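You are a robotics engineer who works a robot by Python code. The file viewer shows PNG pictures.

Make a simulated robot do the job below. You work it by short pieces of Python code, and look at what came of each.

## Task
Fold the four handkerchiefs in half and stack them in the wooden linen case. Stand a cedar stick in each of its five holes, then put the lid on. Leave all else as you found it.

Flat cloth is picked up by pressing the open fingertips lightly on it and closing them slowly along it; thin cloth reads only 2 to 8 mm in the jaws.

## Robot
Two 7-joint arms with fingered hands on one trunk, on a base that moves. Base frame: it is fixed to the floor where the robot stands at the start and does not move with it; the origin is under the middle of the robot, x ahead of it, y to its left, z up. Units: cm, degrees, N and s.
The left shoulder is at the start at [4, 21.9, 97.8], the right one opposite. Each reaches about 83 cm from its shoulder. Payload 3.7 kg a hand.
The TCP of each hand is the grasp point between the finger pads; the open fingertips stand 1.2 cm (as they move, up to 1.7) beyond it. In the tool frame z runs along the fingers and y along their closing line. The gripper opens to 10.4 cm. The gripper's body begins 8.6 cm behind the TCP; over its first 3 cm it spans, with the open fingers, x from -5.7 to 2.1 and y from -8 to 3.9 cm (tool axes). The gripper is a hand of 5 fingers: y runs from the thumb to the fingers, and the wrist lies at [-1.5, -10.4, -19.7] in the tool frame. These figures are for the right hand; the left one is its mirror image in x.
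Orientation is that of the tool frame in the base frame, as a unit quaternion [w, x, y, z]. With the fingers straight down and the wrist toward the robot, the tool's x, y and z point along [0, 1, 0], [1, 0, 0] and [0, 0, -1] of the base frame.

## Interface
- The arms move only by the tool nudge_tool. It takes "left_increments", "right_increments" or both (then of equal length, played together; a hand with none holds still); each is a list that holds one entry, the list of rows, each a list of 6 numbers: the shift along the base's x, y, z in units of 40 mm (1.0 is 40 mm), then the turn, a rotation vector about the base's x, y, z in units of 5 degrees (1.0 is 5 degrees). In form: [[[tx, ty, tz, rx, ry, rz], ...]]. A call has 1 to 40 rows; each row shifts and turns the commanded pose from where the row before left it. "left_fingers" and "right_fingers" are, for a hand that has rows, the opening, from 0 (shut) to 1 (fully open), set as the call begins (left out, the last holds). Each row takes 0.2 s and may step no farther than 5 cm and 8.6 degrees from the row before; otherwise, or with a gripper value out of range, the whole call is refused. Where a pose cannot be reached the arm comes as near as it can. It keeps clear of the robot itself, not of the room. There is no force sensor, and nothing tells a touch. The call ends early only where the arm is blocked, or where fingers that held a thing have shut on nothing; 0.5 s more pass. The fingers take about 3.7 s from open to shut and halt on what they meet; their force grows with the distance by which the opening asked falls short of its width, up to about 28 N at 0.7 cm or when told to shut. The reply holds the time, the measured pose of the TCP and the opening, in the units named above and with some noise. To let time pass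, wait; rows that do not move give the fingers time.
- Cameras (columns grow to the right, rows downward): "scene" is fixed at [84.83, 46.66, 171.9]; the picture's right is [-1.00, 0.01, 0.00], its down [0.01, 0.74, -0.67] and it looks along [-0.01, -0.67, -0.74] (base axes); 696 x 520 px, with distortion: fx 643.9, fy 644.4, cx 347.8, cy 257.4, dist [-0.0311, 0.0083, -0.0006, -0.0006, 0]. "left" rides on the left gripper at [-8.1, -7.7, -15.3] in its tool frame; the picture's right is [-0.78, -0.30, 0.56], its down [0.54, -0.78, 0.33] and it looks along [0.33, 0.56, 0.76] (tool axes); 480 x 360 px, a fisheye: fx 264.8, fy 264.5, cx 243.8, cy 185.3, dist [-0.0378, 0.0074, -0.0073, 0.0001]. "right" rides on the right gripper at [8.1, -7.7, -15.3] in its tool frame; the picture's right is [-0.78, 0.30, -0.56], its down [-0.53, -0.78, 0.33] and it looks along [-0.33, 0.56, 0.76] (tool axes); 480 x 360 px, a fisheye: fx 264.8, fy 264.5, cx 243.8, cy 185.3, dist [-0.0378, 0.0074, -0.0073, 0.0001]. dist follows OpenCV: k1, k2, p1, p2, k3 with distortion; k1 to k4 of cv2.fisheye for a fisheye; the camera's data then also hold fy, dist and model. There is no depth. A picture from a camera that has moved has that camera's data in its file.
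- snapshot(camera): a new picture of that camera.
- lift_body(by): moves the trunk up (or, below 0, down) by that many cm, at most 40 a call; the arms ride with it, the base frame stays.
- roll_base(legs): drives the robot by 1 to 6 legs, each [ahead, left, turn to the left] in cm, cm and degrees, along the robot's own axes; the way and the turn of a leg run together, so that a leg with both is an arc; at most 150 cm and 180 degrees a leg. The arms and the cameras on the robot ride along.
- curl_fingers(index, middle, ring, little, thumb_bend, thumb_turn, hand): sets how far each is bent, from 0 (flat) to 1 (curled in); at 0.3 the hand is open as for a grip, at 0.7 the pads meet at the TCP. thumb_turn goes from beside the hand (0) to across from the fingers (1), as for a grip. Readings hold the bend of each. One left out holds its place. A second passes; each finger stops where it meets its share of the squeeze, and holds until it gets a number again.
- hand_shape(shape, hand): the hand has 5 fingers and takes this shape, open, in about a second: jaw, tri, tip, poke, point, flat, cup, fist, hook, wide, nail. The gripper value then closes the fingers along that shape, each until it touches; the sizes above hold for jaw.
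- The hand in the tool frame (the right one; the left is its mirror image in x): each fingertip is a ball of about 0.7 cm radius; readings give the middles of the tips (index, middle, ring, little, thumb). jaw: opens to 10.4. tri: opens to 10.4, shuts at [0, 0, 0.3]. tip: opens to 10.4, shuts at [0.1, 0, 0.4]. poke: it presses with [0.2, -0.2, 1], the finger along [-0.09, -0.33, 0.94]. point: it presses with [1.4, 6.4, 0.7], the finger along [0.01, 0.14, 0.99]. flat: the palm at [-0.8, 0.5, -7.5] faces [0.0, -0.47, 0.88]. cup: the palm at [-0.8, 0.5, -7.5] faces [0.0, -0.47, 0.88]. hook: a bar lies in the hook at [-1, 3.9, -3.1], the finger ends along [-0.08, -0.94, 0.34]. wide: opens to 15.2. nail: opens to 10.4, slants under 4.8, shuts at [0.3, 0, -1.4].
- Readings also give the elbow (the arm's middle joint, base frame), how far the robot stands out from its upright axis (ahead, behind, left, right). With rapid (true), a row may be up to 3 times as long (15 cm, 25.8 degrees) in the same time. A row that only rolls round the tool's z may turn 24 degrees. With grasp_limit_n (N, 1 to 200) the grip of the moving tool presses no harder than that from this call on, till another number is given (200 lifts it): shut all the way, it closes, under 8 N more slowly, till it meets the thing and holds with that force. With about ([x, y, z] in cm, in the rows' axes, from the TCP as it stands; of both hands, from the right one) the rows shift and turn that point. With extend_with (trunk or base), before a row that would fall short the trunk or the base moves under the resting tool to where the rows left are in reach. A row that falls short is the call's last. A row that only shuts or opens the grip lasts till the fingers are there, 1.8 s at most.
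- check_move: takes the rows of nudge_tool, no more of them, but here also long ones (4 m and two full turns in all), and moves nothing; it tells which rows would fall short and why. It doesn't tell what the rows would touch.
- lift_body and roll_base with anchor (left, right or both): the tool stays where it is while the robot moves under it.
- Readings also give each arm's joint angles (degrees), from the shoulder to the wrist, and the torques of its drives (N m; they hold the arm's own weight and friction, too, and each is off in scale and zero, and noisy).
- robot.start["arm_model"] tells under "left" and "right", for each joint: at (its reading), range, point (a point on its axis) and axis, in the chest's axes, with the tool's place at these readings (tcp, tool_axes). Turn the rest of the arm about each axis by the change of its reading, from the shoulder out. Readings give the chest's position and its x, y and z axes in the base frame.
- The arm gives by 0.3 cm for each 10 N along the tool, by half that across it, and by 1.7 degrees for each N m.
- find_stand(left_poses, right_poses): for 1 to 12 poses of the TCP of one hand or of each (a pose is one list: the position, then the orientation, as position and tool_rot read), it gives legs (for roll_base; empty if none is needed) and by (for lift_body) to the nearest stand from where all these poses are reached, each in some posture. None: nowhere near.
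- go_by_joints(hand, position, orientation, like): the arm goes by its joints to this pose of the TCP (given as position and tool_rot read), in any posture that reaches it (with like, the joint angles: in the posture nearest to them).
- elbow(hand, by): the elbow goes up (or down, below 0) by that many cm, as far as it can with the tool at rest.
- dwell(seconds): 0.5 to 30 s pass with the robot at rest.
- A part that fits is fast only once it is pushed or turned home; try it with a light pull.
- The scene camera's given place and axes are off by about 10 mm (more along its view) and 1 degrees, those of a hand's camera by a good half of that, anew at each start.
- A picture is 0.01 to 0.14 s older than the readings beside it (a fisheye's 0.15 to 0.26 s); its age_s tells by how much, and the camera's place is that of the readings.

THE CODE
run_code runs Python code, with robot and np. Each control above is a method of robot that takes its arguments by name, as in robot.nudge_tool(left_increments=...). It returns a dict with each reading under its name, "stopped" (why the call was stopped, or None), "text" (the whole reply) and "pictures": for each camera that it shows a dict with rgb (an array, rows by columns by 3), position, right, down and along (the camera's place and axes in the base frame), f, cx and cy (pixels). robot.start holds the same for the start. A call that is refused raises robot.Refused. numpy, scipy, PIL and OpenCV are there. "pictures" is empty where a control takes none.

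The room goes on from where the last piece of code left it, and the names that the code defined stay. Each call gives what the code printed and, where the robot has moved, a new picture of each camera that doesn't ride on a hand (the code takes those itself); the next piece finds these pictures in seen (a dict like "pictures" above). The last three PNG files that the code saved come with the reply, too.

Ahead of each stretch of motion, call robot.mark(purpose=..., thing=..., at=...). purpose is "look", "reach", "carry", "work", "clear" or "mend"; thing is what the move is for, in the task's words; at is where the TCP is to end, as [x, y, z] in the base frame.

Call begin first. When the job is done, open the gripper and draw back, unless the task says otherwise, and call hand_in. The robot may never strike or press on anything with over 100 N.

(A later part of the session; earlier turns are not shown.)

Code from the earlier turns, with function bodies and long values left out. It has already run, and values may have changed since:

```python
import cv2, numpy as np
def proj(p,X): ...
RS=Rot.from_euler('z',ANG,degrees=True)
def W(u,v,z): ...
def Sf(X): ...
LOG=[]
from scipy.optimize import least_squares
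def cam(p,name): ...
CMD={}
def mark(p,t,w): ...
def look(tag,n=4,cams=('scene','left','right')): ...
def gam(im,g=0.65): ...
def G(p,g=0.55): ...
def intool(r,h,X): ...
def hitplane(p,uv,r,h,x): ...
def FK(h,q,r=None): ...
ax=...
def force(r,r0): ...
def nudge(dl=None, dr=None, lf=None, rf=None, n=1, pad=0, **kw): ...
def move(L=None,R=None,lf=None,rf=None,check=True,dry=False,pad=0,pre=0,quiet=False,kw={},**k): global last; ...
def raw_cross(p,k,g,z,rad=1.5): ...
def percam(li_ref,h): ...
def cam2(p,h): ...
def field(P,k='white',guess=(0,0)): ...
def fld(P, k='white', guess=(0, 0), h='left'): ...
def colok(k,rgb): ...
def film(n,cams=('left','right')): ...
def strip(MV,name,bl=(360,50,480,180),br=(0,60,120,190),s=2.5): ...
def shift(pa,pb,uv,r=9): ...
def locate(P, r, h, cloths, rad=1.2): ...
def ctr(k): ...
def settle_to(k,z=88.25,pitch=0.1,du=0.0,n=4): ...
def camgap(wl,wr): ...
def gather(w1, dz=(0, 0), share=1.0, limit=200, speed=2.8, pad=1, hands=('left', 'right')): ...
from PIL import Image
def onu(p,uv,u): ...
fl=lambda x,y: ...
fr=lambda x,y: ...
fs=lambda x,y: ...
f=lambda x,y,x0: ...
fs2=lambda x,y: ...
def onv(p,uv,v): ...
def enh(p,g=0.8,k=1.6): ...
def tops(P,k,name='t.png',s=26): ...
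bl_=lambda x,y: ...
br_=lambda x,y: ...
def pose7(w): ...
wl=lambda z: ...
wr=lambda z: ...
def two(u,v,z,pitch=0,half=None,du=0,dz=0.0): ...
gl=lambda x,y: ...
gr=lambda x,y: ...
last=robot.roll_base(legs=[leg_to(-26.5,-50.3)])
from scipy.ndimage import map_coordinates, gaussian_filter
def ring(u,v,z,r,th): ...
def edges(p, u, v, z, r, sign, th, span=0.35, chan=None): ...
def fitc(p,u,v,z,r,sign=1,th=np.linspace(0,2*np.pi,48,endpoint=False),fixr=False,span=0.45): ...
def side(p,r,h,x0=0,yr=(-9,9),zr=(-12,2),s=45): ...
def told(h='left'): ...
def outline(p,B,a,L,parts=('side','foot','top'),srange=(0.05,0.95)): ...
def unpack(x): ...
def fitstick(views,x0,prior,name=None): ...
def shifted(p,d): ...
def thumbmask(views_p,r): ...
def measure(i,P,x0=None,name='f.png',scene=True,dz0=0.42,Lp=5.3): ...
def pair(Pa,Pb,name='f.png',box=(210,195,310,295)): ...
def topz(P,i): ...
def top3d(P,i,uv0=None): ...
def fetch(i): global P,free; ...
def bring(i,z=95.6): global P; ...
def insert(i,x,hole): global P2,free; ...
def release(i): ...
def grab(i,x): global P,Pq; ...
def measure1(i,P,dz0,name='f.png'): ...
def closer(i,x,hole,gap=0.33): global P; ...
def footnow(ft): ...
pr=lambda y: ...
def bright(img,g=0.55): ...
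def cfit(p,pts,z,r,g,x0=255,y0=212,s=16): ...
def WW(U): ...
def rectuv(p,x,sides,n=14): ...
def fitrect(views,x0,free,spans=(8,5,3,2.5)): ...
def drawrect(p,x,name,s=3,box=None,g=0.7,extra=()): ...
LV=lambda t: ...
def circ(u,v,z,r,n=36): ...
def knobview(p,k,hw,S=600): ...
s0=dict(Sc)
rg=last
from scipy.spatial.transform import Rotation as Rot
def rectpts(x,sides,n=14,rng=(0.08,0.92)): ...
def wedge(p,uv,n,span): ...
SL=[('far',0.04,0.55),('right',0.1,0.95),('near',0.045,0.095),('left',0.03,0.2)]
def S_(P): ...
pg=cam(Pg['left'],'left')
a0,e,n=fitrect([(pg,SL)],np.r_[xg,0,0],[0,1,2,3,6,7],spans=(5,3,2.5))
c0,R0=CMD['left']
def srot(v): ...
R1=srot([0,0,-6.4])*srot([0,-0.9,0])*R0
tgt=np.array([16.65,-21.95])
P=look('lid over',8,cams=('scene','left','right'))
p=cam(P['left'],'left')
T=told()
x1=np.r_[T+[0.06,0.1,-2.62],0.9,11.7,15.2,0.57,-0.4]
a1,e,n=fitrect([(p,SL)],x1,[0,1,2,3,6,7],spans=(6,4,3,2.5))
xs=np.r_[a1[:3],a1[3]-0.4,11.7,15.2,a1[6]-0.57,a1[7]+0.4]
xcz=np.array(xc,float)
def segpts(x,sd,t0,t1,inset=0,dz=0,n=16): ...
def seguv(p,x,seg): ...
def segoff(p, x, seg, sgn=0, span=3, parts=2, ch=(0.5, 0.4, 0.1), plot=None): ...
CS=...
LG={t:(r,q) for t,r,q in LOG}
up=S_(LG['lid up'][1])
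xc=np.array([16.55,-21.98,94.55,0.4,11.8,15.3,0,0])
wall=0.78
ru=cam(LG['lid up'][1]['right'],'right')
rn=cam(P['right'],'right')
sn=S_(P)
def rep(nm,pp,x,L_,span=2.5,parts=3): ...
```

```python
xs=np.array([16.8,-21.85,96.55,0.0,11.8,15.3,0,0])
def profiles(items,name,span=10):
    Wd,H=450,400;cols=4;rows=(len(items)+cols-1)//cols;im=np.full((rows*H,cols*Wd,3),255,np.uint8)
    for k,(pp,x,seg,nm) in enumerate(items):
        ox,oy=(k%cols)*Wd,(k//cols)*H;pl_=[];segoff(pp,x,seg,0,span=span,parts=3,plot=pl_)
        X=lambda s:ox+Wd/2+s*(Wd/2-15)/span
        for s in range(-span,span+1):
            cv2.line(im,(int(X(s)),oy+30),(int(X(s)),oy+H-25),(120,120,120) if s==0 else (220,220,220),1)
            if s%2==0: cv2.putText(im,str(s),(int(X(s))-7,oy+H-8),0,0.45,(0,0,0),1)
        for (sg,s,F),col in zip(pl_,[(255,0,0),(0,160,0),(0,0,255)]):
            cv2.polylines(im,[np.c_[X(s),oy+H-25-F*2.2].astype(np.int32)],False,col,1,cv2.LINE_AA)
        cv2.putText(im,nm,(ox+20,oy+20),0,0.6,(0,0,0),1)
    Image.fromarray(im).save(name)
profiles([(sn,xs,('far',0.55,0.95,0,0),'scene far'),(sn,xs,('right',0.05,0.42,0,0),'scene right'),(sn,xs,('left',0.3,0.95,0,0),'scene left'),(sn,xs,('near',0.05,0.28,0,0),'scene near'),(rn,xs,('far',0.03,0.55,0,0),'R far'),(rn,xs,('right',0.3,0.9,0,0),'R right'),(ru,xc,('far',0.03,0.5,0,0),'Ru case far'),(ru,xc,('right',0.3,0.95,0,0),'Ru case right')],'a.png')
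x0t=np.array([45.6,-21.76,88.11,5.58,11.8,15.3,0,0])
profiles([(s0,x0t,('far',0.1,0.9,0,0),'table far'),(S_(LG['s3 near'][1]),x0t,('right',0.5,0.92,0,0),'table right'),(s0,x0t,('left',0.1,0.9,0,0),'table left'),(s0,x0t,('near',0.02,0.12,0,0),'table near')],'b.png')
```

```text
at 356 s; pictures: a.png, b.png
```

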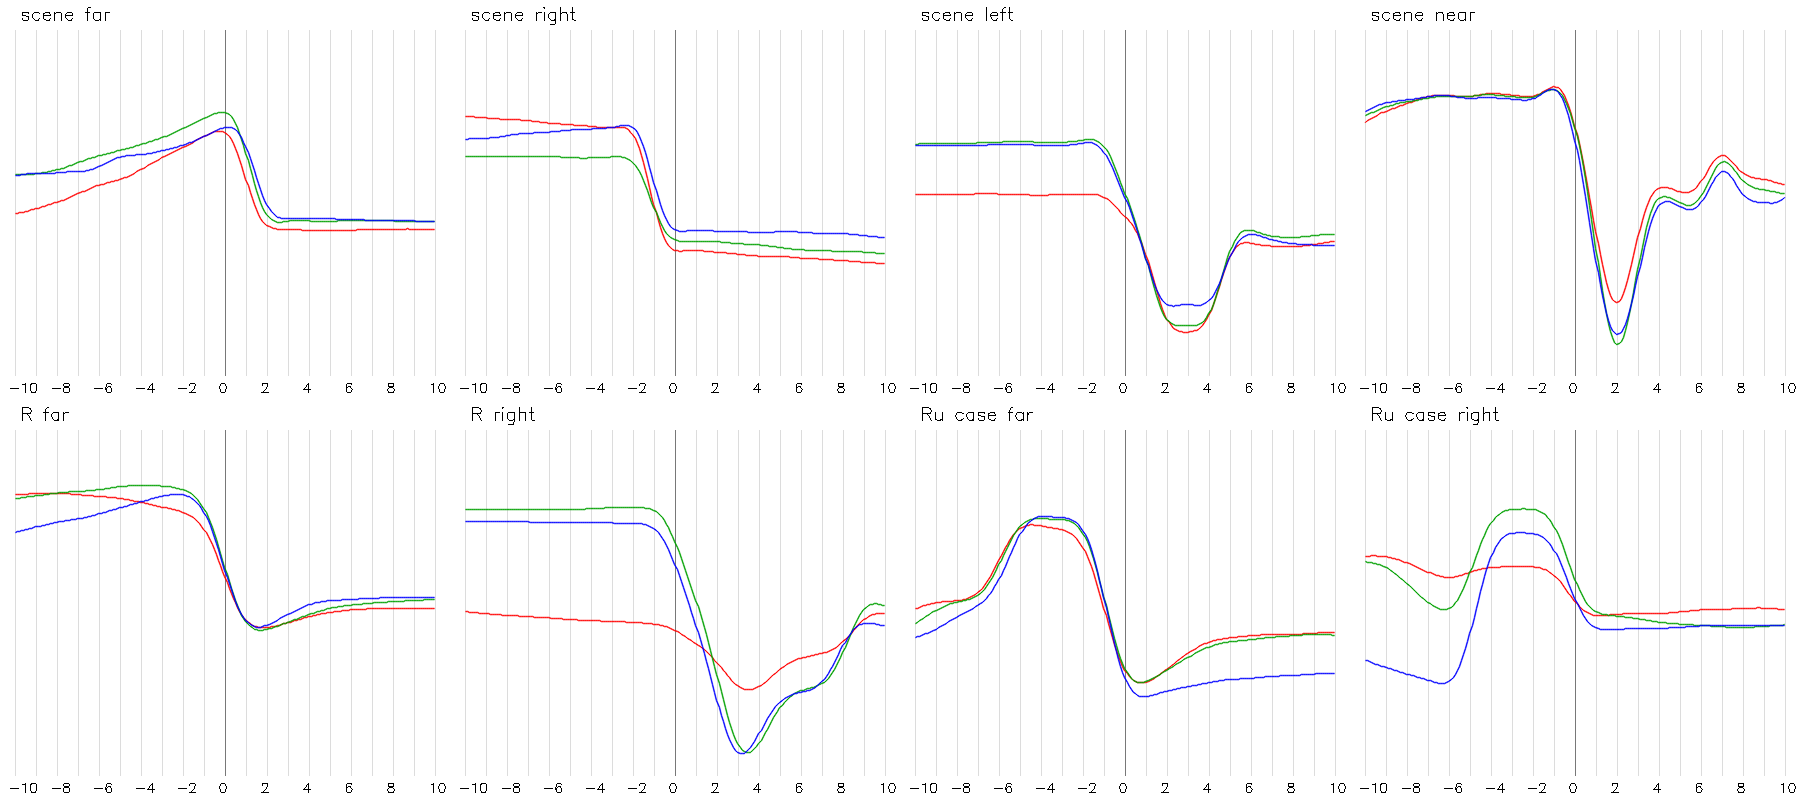

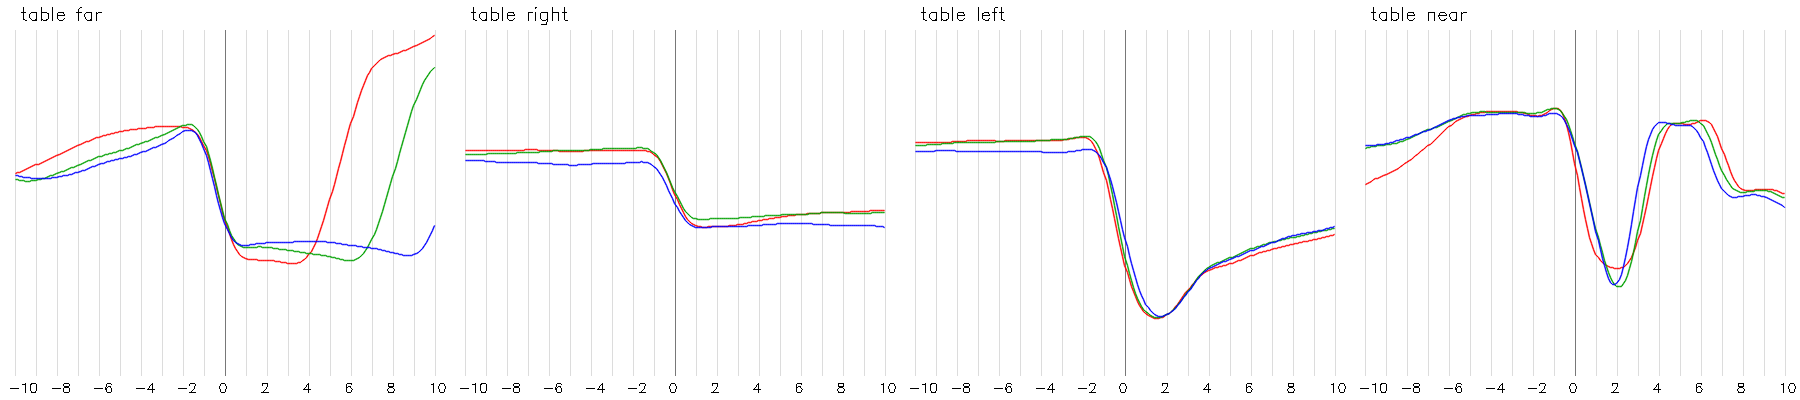

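```python
TH=0.38
def lidpose(P,x0,verbose=True,use_left=None,segs=None):
    sn=S_(P);rn=cam(P['right'],'right');x=np.array(x0,float)
    segs=segs or [(sn,('far',0.55,0.95,0,0),0.0,0.15),(sn,('right',0.05,0.42,0,0),0.0,0.15),(sn,('left',0.3,0.95,0,-TH),0.0,0.25),(sn,('near',0.05,0.28,0,-TH),0.0,0.25),(rn,('far',0.03,0.55,0,0),-0.95,0.3),(rn,('right',0.45,0.9,0,-TH),-0.5,0.4)]
    for it in range(2):
        E=[]
        for pp,seg,bias,sd in segs:
            for sg,e,n,s,g in segoff(pp,x,seg,-1,span=2.2 if it==0 else 1.2,parts=3): E.append((pp,sg,e,n,bias,sd))
        def f(y):
            o=[(np.sum((e-seguv(pp,y,sg)[0])*n,1).mean()-bias)/sd for pp,sg,e,n,bias,sd in E]
            o+=[(y[4]-11.73)/0.05,(y[5]-15.25)/0.05]
            if use_left is not None: o+=[(y[2]-use_left[2])/0.25,(y[3]-use_left[3])/0.4,(y[6]-use_left[6])/0.4,(y[7]-use_left[7])/0.4]
            return np.array(o)
        s=least_squares(f,x,loss='soft_l1',diff_step=None,x_scale=1);x=s.x
    sd=np.sqrt(np.diag(np.linalg.pinv(s.jac.T@s.jac)))
    if verbose: print('lid',x.round(2),'\n sd',sd.round(2),'\n res',s.fun.round(1))
    return x
xa_=lidpose(P,xs)
xl_=np.r_[a1[:3],a1[3]-0.4,11.7,15.2,a1[6]-0.57,a1[7]+0.4]
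xb_=lidpose(P,xs,use_left=xl_)
# left camera, again with more points
for sl in (SL,[('far',0.03,0.55),('right',0.25,0.97),('near',0.035,0.09),('left',0.02,0.18)]):
    print(fitrect([(p,sl)],a1,[0,1,2,3,6,7],spans=(3,2.5,2))[0].round(2), fitrect([(pg,sl)],a0,[0,1,2,3,6,7],spans=(3,2.5,2))[0].round(2))
print(told(),Sf(rg['left_position']))
```

```text
lid [ 17.05 -21.83  96.43  -0.15  11.78  15.3    0.32  -0.48] 
 sd [0.06 0.04 0.06 0.31 0.05 0.04 0.32 0.42] 
 res [-0.3 -0.2  0.5  1.1 -0.3 -0.3  0.3 -0.   0.1  0.4  0.4 -0.4  0.3  0.   0.1  0.   0.2 -0.1  1.   0.9]
lid [ 17.11 -21.85  96.38  -0.5   11.84  15.25   0.01  -0.04] 
 sd [0.05 0.03 0.05 0.24 0.06 0.03 0.24 0.41] 
 res [-0.1  0.   0.2  0.5 -0.2 -0.3 -0.1  0.   0.1  0.3  0.3 -0.1  0.3  0.1 -0.2  0.5  0.2 -0.6  2.1  0.1 -1.2  0.2  2.1 -1.5]
[ 17.02 -21.81  96.68  -0.15  11.7   15.2   -0.24   0.07] [ 45.57 -21.79  88.17   6.07  11.7   15.2    0.57  -0.4 ]
[ 17.03 -21.81  96.7   -0.16  11.7   15.2   -0.14   0.17] [ 45.59 -21.78  88.16   5.99  11.7   15.2    0.53  -0.34]
[ 16.67 -21.94  99.32] [ 45.43 -21.9   90.78]
at 356 s; pictures: none, as the robot has not moved
```

```python
c0,R0=CMD['left']
move(L=[(c0+RS.apply([-0.53,-0.15,-0.42]),srot([0,0,0.75])*R0)],n=3,pad=2,ease=False,check=False)
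P=look('lid near',8,cams=('scene','left','right'));p=cam(P['left'],'left');free=last
x1=a1+[-0.53,-0.15,-0.42,0.75,0,0,0,0]
a2,e,n=fitrect([(p,SL)],x1,[0,1,2,3,6,7],spans=(4,3,2.5));print('left',a2.round(2),e,n)
xs=np.array([16.55,-21.98,95.98,0.4,11.78,15.3,0,0])
xa_=lidpose(P,xs)
sn=S_(P);rn=cam(P['right'],'right')
profiles([(sn,xs,('far',0.55,0.95,0,0),'scene far'),(sn,xs,('right',0.05,0.42,0,0),'scene right'),(sn,xs,('left',0.3,0.95,0,0),'scene left'),(sn,xs,('near',0.05,0.28,0,0),'scene near'),(rn,xs,('far',0.03,0.55,0,0),'R far'),(rn,xs,('right',0.3,0.9,0,0),'R right')],'a.png')
drawrect(sn,xs,'b.png',5,(150,140,420,370),extra=[(xc,(0,200,255))])
```

```text
stopped None t 356.7 base [44.81, -22.21, -39.1] baseS [-26.35 -50.29] chest z 117.52
  left [ 16.16 -22.18  98.87] ypr [12.15 -1.   -0.33] w 2.62 q [107.5, 71.0, -107.4, 132.1, 56.5, -74.8, 77.8]
  right [ 17.98 -64.19 105.91] ypr [-0.1   2.19  8.96] w 1.9 q [105.5, 53.6, -90.6, 125.9, -107.4, 77.3, -100.5]
left [ 16.4  -22.06  96.26   0.63  11.7   15.2    0.24  -0.15] 0.0574650315391004 41
lid [ 16.6  -22.06  96.01   0.33  11.74  15.28  -0.    -0.16] 
 sd [0.06 0.03 0.06 0.28 0.04 0.03 0.29 0.33] 
 res [ 0.3 -0.2  0.   0.1  0.  -0.1 -0.   0.1  0.2  0.1  0.  -0.  -0.2 -0.   0.1  0.2  0.2 -0.2  0.2  0.6]
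at 357 s; pictures: scene, a.png, b.png
```

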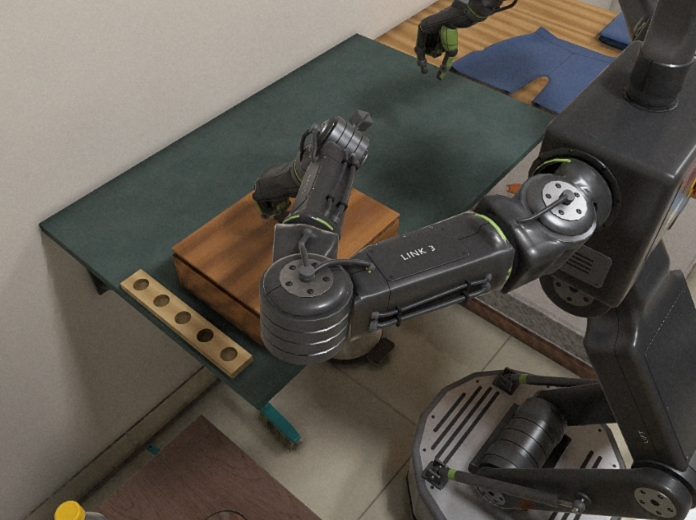

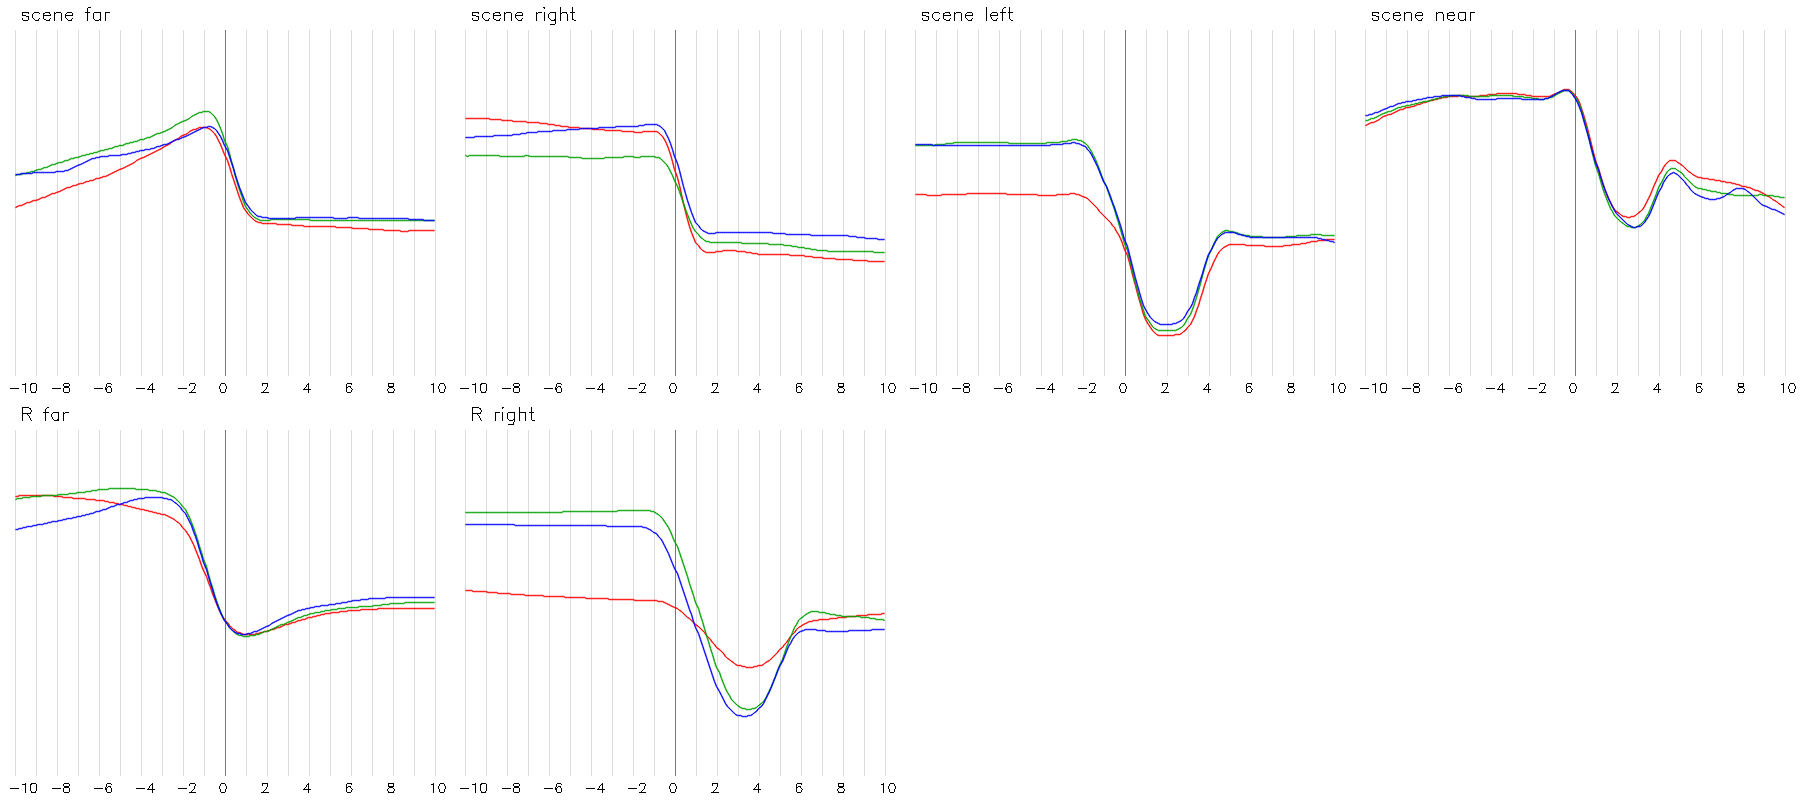

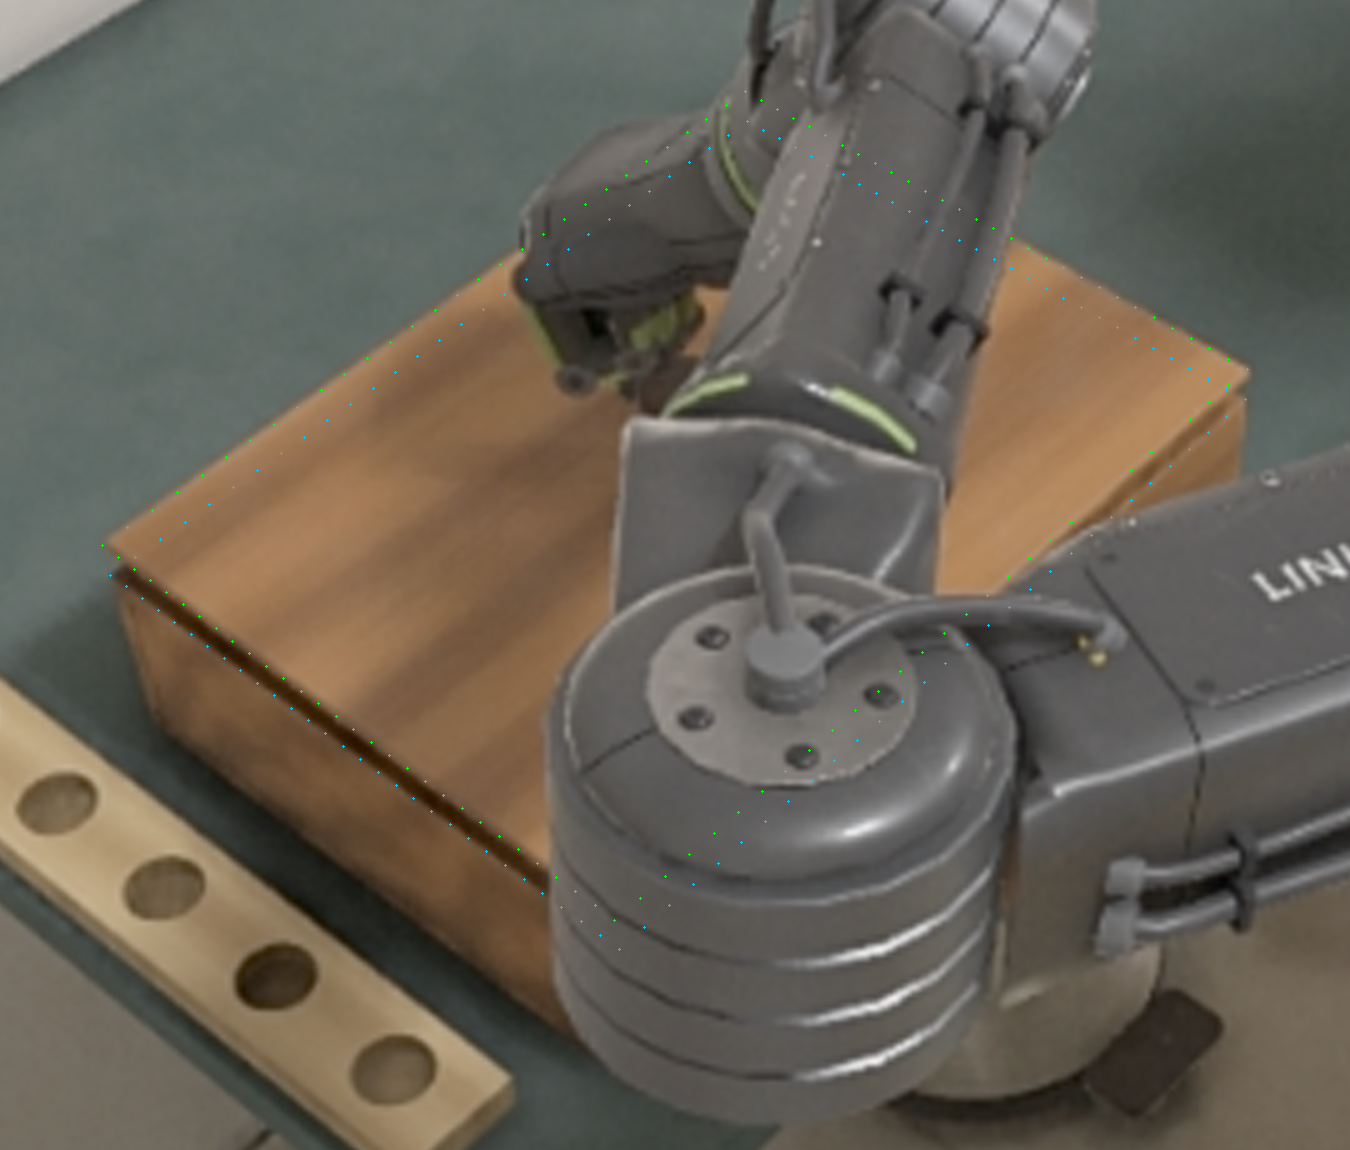

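```python
c0,R0=CMD['left']
move(L=[(c0+RS.apply([-0.03,0.11,-0.2]),R0),(c0+RS.apply([-0.03,0.11,-1.15]),R0)],n=6,pad=1,ease=False,check=False);force(last,free)
P=look('lid on',8,cams=('scene','left','right'));p=cam(P['left'],'left');print(np.array(last['left_fingertips'])[[0,4]],Sf(CMD['left'][0]))
x1=a2+[-0.03,0.1,-1.1,0,0,0,0,0]
a3,e,n=fitrect([(p,SL)],x1,[0,1,2,3,6,7],spans=(4,3,2.5));print('left',a3.round(2),e,n)
xs=np.array([16.55,-21.98,94.93,0.4,11.78,15.3,0,0])
sn=S_(P);rn=cam(P['right'],'right')
profiles([(sn,xs,('far',0.55,0.95,0,0),'scene far'),(sn,xs,('right',0.05,0.42,0,0),'scene right'),(sn,xs,('left',0.3,0.95,0,0),'scene left'),(sn,xs,('near',0.05,0.28,0,0),'scene near'),(rn,xs,('far',0.03,0.55,0,0),'R far'),(rn,xs,('right',0.3,0.9,0,0),'R right')],'a.png')
drawrect(sn,xs,'b.png',5,(150,140,420,370))
drawrect(rn,xs,'c.png',6,(0,30,130,220))
```

```text
stopped None t 358.4 base [44.81, -22.21, -39.1] baseS [-26.35 -50.29] chest z 117.52
  left [ 16.17 -22.02  97.9 ] ypr [12.15 -1.   -0.33] w 2.62 q [106.0, 71.2, -108.0, 132.1, 54.6, -73.7, 78.3]
  right [ 17.97 -64.23 105.92] ypr [-0.1   2.19  8.96] w 1.9 q [105.5, 53.6, -90.6, 125.8, -107.4, 77.3, -100.5]
left dtq [-1.54  0.54 -1.11  0.69  0.34 -0.23 -0.07] F 4.0 at y -1.1
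right dtq [-0.35 -0.22 -0.19 -0.62  0.06 -0.04 -0.02] F 0.1 at y 55.8
[[-0.02  2.23  0.31]
 [ 0.   -1.68  0.26]] [ 16.09 -21.99  97.73]
left [ 16.63 -21.85  95.36   0.13  11.7   15.2   -0.47   1.34] 0.05758409657889327 42
at 358 s; pictures: scene, a.png, b.png, c.png
```

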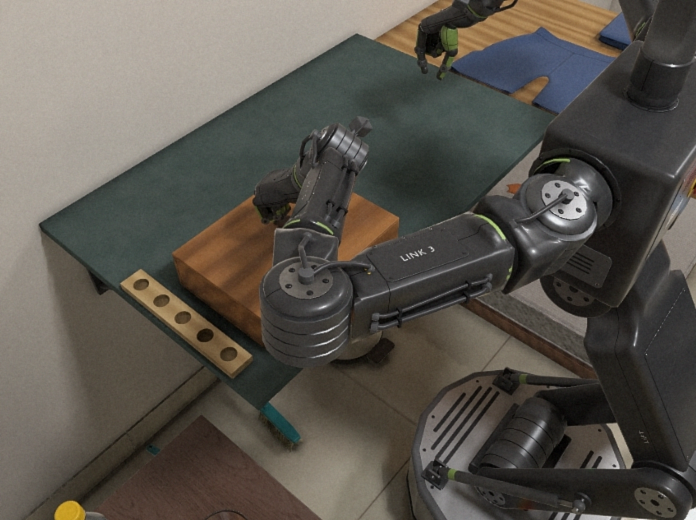

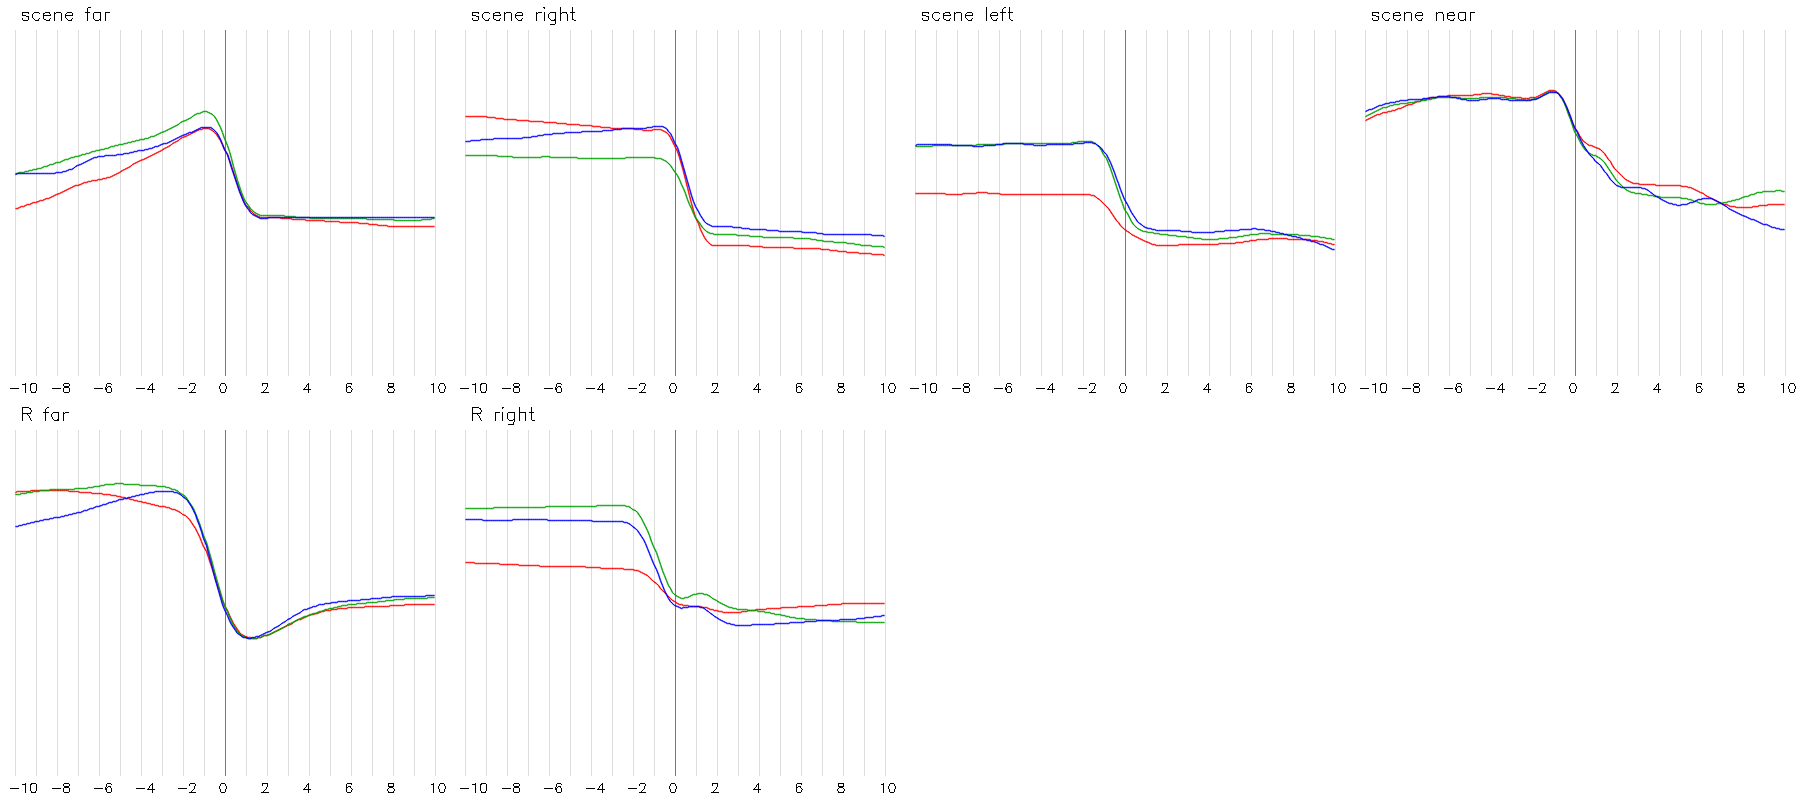

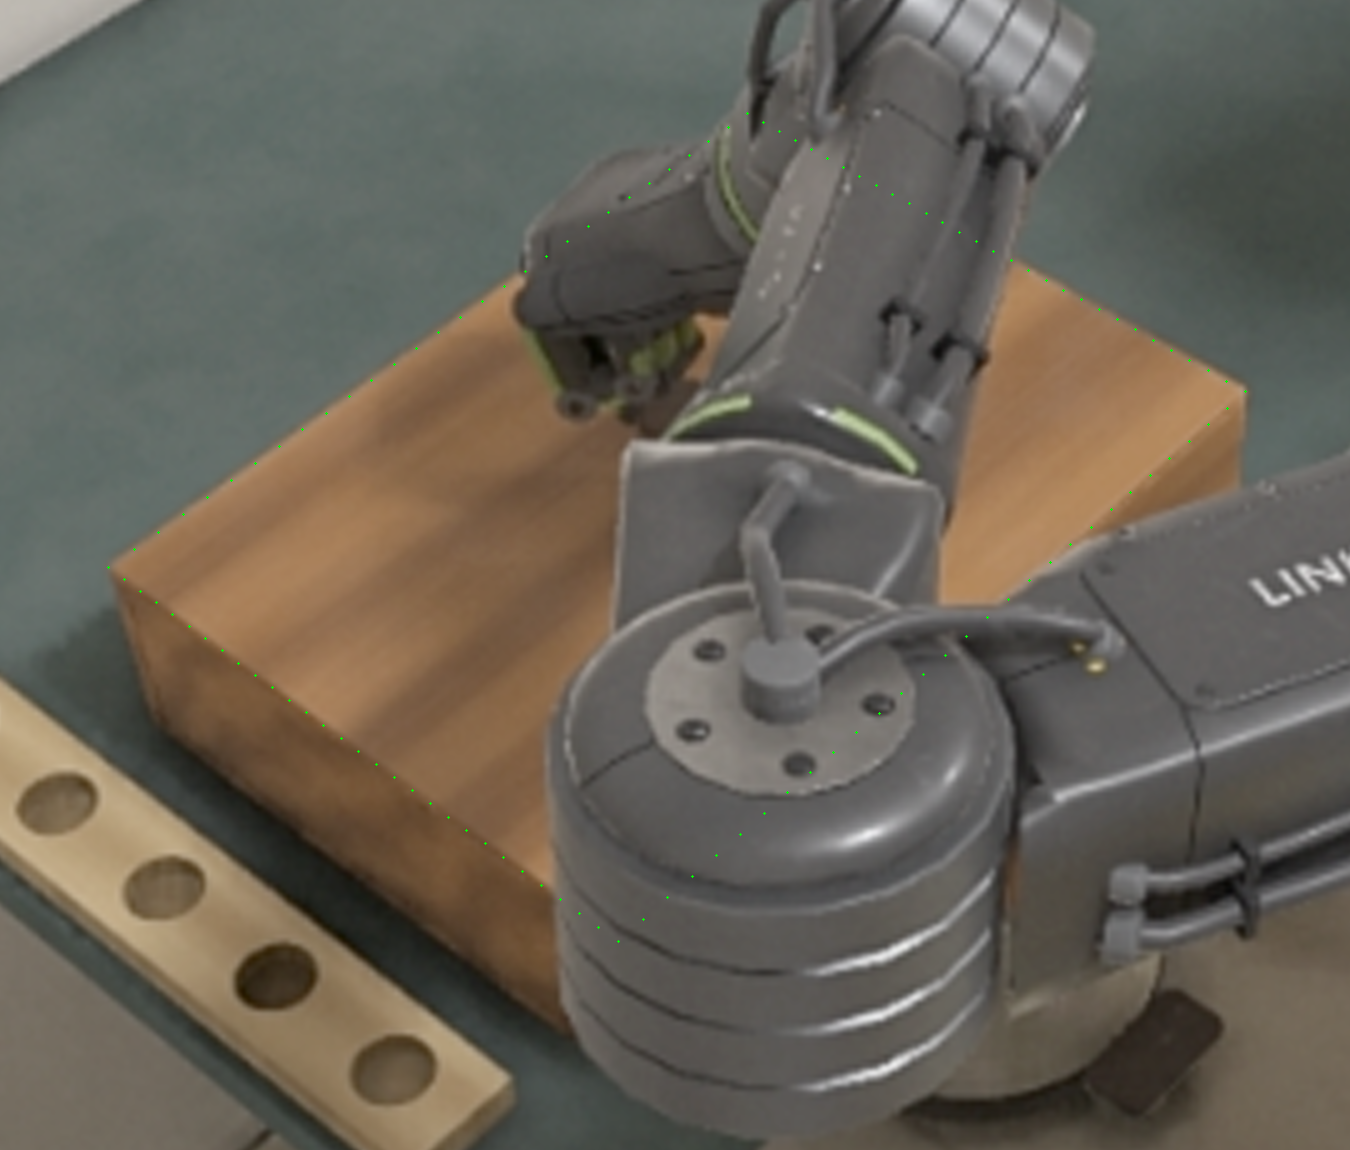

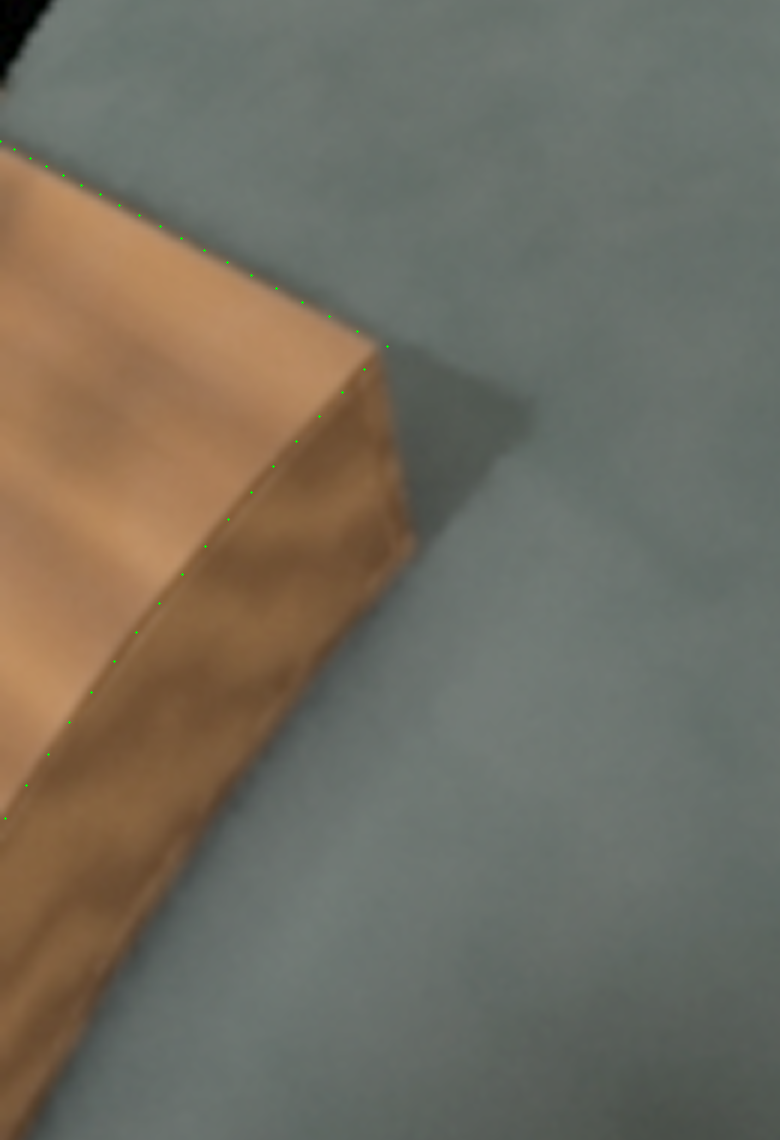

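```python
Pon=P
T=told();mark('work','lid',(T[0],T[1],T[2]-0.2))
nudge((0,0,-0.7),None,n=3,pad=1);force(last,free)
P=look('lid press',8,cams=('scene','left','right'));print(np.array(last['left_fingertips'])[[0,4]],Sf(CMD['left'][0]))
sn=S_(P);rn=cam(P['right'],'right')
for nm,Q in(('on',Pon),('pressed',P)):
    rep(nm,S_(Q),xs,[(('far',0.55,0.95,0,0),-1),(('right',0.05,0.42,0,0),-1),(('left',0.3,0.95,0,0),-1),(('near',0.05,0.25,0,0),-1)],span=1.5)
Image.fromarray(np.hstack([cv2.resize(gam(q['left']['rgb'],0.7)[170:320,170:320],None,fx=5,fy=5,interpolation=cv2.INTER_CUBIC) for q in (Pon,P)])).save('a.png')
```

```text
stopped None t 359.4 base [44.81, -22.21, -39.1] baseS [-26.35 -50.29] chest z 117.52
  left [ 16.29 -22.06  97.83] ypr [12.   -1.51 -0.37] w 2.66 q [105.5, 71.1, -107.9, 131.8, 53.8, -73.3, 78.6]
  right [ 17.96 -64.26 105.94] ypr [-0.1   2.24  9.12] w 1.9 q [105.4, 53.6, -90.6, 125.7, -107.5, 77.2, -100.6]
left dtq [-5.6  -0.05 -4.43  0.75  1.53 -0.33 -0.1 ] F 12.2 at y 2.9
right dtq [ 0.13  0.04  0.24 -0.45  0.09 -0.01  0.01] F -0.9 at y -18.7
[[-0.15  2.28  0.42]
 [ 0.   -1.68  0.26]] [ 16.09 -21.99  97.03]
on ('far', 0.55, 0.95, 0, 0) [(0.4, 26), (0.3, 31), (0.4, 28)]
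on ('right', 0.05, 0.42, 0, 0) [(0.6, 35), (0.5, 22), (0.5, 31)]
on ('left', 0.3, 0.95, 0, 0) [(-0.6, 12), (-0.4, 27), (-0.3, 24)]
on ('near', 0.05, 0.25, 0, 0) [(-0.2, 21), (-0.2, 23), (-0.1, 23)]
pressed ('far', 0.55, 0.95, 0, 0) [(1.0, 28), (1.0, 32), (1.0, 28)]
pressed ('right', 0.05, 0.42, 0, 0) [(0.8, 35), (0.7, 21), (0.7, 29)]
pressed ('left', 0.3, 0.95, 0, 0) [(-0.8, 13), (-0.7, 27), (-0.6, 24)]
pressed ('near', 0.05, 0.25, 0, 0) [(-0.9, 27), (-0.8, 31), (-0.8, 29)]
at 359 s; pictures: scene, a.png
```

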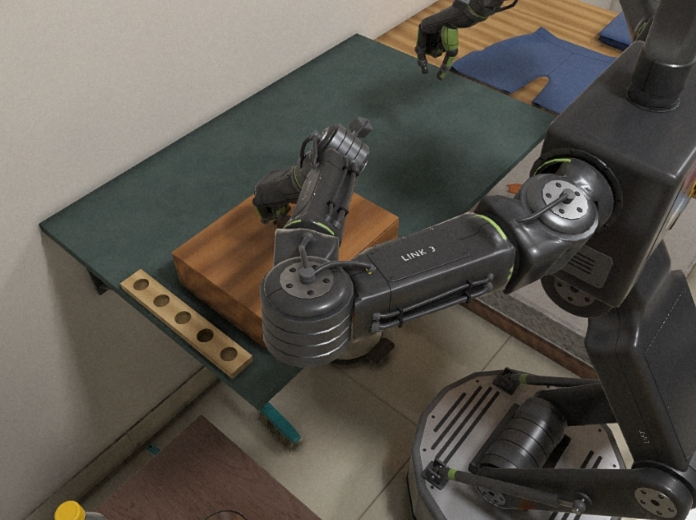

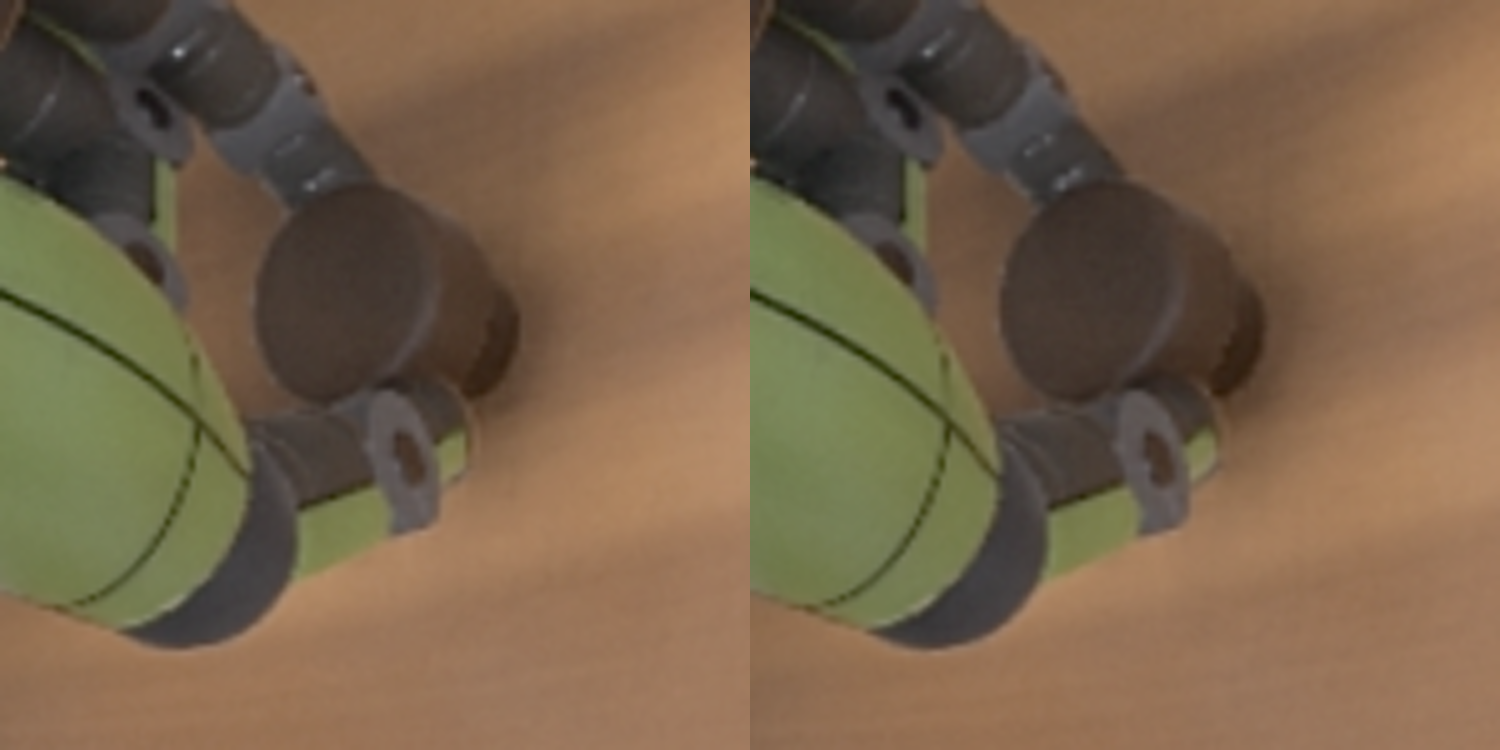

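```python
mark('clear','lid',(14,-30,111))
nudge((0,0,0.72),None,n=2)
nudge((0,0,0),None,lf=5.0/10.4,n=1,pad=1)
print(np.array(last['left_fingertips'])[[0,4]])
assert last['left_fingertips'][0][1]-last['left_fingertips'][4][1]>5.5
c0,R0=CMD['left'];T=Sf(c0)
move(L=[(W(T[0],T[1],103.5),R0),(W(14,-30,111),R0)],R=[CMD['right']],lf=1,rf=1,step=2.5,rnd=2,pad=1)
P=look('end',8,cams=('scene','left','right'));sn=S_(P)
rep('end',sn,xs,[(('far',0.55,0.95,0,0),-1),(('right',0.05,0.42,0,0),-1),(('left',0.1,0.95,0,0),-1),(('near',0.1,0.95,0,0),-1)],span=1.5)
Image.fromarray(cv2.resize(gam(P['scene']['rgb'],0.75)[140:390,100:430],None,fx=4,fy=4,interpolation=cv2.INTER_CUBIC)).save('a.png')
Image.fromarray(np.hstack([cv2.resize(gam(P[c]['rgb'],0.75),None,fx=2,fy=2,interpolation=cv2.INTER_CUBIC) for c in('left','right')])).save('b.png')
Image.fromarray(np.hstack([s0['rgb'],P['scene']['rgb']])).save('c.png')
```

```text
stopped None t 360.1 base [44.81, -22.21, -39.1] baseS [-26.35 -50.29] chest z 117.51
  left [ 16.27 -21.99  97.92] ypr [12.25 -1.16 -0.29] w 2.74 q [105.7, 71.1, -107.7, 131.9, 54.5, -73.9, 78.4]
  right [ 18.06 -64.19 105.88] ypr [-0.1   2.19  8.96] w 1.9 q [105.4, 53.6, -90.6, 125.7, -107.4, 77.3, -100.6]
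stopped None t 361.8 base [44.81, -22.21, -39.1] baseS [-26.35 -50.29] chest z 117.52
  left [ 16.15 -22.03  97.78] ypr [12.15 -1.   -0.33] w 5.05 q [105.5, 71.2, -107.7, 132.1, 54.3, -73.8, 78.4]
  right [ 17.98 -64.22 105.94] ypr [-0.1   2.19  8.96] w 1.9 q [105.5, 53.6, -90.6, 125.8, -107.4, 77.3, -100.5]
[[-0.03  3.27  0.41]
 [ 0.   -3.33  0.32]]
Traceback (most recent call last):
  File "code183", line 7, in <module>
    move(L=[(W(T[0],T[1],103.5),R0),(W(14,-30,111),R0)],R=[CMD['right']],lf=1,rf=1,step=2.5,rnd=2,pad=1)
    ~~~~^^^^^^^^^^^^^^^^^^^^^^^^^^^^^^^^^^^^^^^^^^^^^^^^^^^^^^^^^^^^^^^^^^^^^^^^^^^^^^^^^^^^^^^^^^^^^^^^
  File "code32", line 9, in move
    rows,end=plan(paths,**k)
             ~~~~^^^^^^^^^^^
  File "code18", line 14, in plan
    seg=[max(max(np.linalg.norm(P[h][i+1][0]-P[h][i][0]),np.degrees((P[h][i+1][1]*P[h][i][1].inv()).magnitude())*step/astep,1e-3) for h in P) for i in range(m-1)]
         ~~~^^^^^^^^^^^^^^^^^^^^^^^^^^^^^^^^^^^^^^^^^^^^^^^^^^^^^^^^^^^^^^^^^^^^^^^^^^^^^^^^^^^^^^^^^^^^^^^^^^^^^^^^^^^^^^^^^^^^^^^^^^^^^^^^^
  File "code18", line 14, in <genexpr>
    seg=[max(max(np.linalg.norm(P[h][i+1][0]-P[h][i][0]),np.degrees((P[h][i+1][1]*P[h][i][1].inv()).magnitude())*step/astep,1e-3) for h in P) for i in range(m-1)]
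                                ~~~~^^^^^
IndexError: list index out of range
at 362 s; pictures: scene
```

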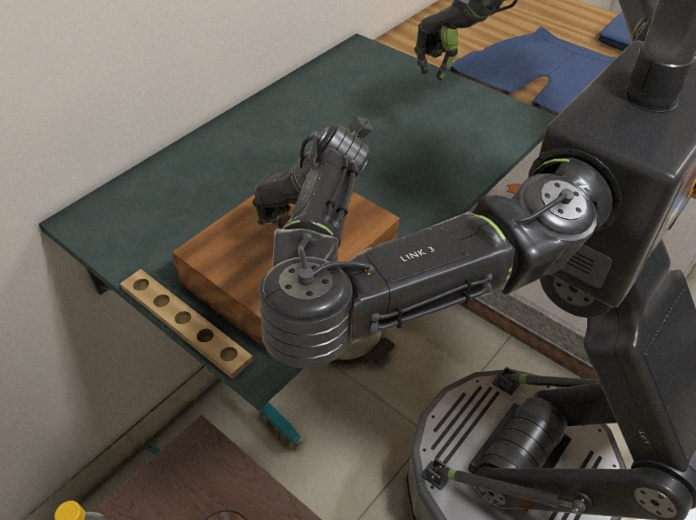

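```python
move(L=[(W(T[0],T[1],103.5),R0),(W(14,-30,111),R0)],R=[CMD['right'],CMD['right']],lf=1,rf=1,step=2.5,rnd=2,pad=1)
P=look('end',8,cams=('scene','left','right'));sn=S_(P)
rep('end',sn,xs,[(('far',0.55,0.95,0,0),-1),(('right',0.05,0.42,0,0),-1),(('left',0.1,0.95,0,0),-1),(('near',0.1,0.95,0,0),-1)],span=1.5)
Image.fromarray(cv2.resize(gam(P['scene']['rgb'],0.75)[140:390,100:430],None,fx=4,fy=4,interpolation=cv2.INTER_CUBIC)).save('a.png')
Image.fromarray(np.hstack([cv2.resize(gam(P[c]['rgb'],0.75),None,fx=2,fy=2,interpolation=cv2.INTER_CUBIC) for c in('left','right')])).save('b.png')
Image.fromarray(np.hstack([s0['rgb'],P['scene']['rgb']])).save('c.png')
```

```text
stopped None t 364.3 base [44.81, -22.21, -39.1] baseS [-26.35 -50.29] chest z 117.67
  left [ 14.05 -30.02 111.01] ypr [12.09 -0.82  0.04] w 9.77 q [122.5, 55.3, -96.7, 130.9, 79.3, -90.4, 85.1]
  right [ 18.06 -64.16 105.92] ypr [-0.1   2.24  9.12] w 9.92 q [105.3, 53.4, -90.7, 125.8, -107.7, 77.2, -100.3]
end ('far', 0.55, 0.95, 0, 0) [(0.7, 33), (0.7, 28), (0.9, 27)]
end ('right', 0.05, 0.42, 0, 0) [(1.5, 0), (-0.8, 24), (-1.1, 6)]
end ('left', 0.1, 0.95, 0, 0) [(-0.9, 25), (-0.9, 21), (-0.3, 14)]
end ('near', 0.1, 0.95, 0, 0) [(-1.2, 3), (-0.1, 22), (-0.5, 21)]
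at 369 s; pictures: scene, a.png, b.png, c.png
```

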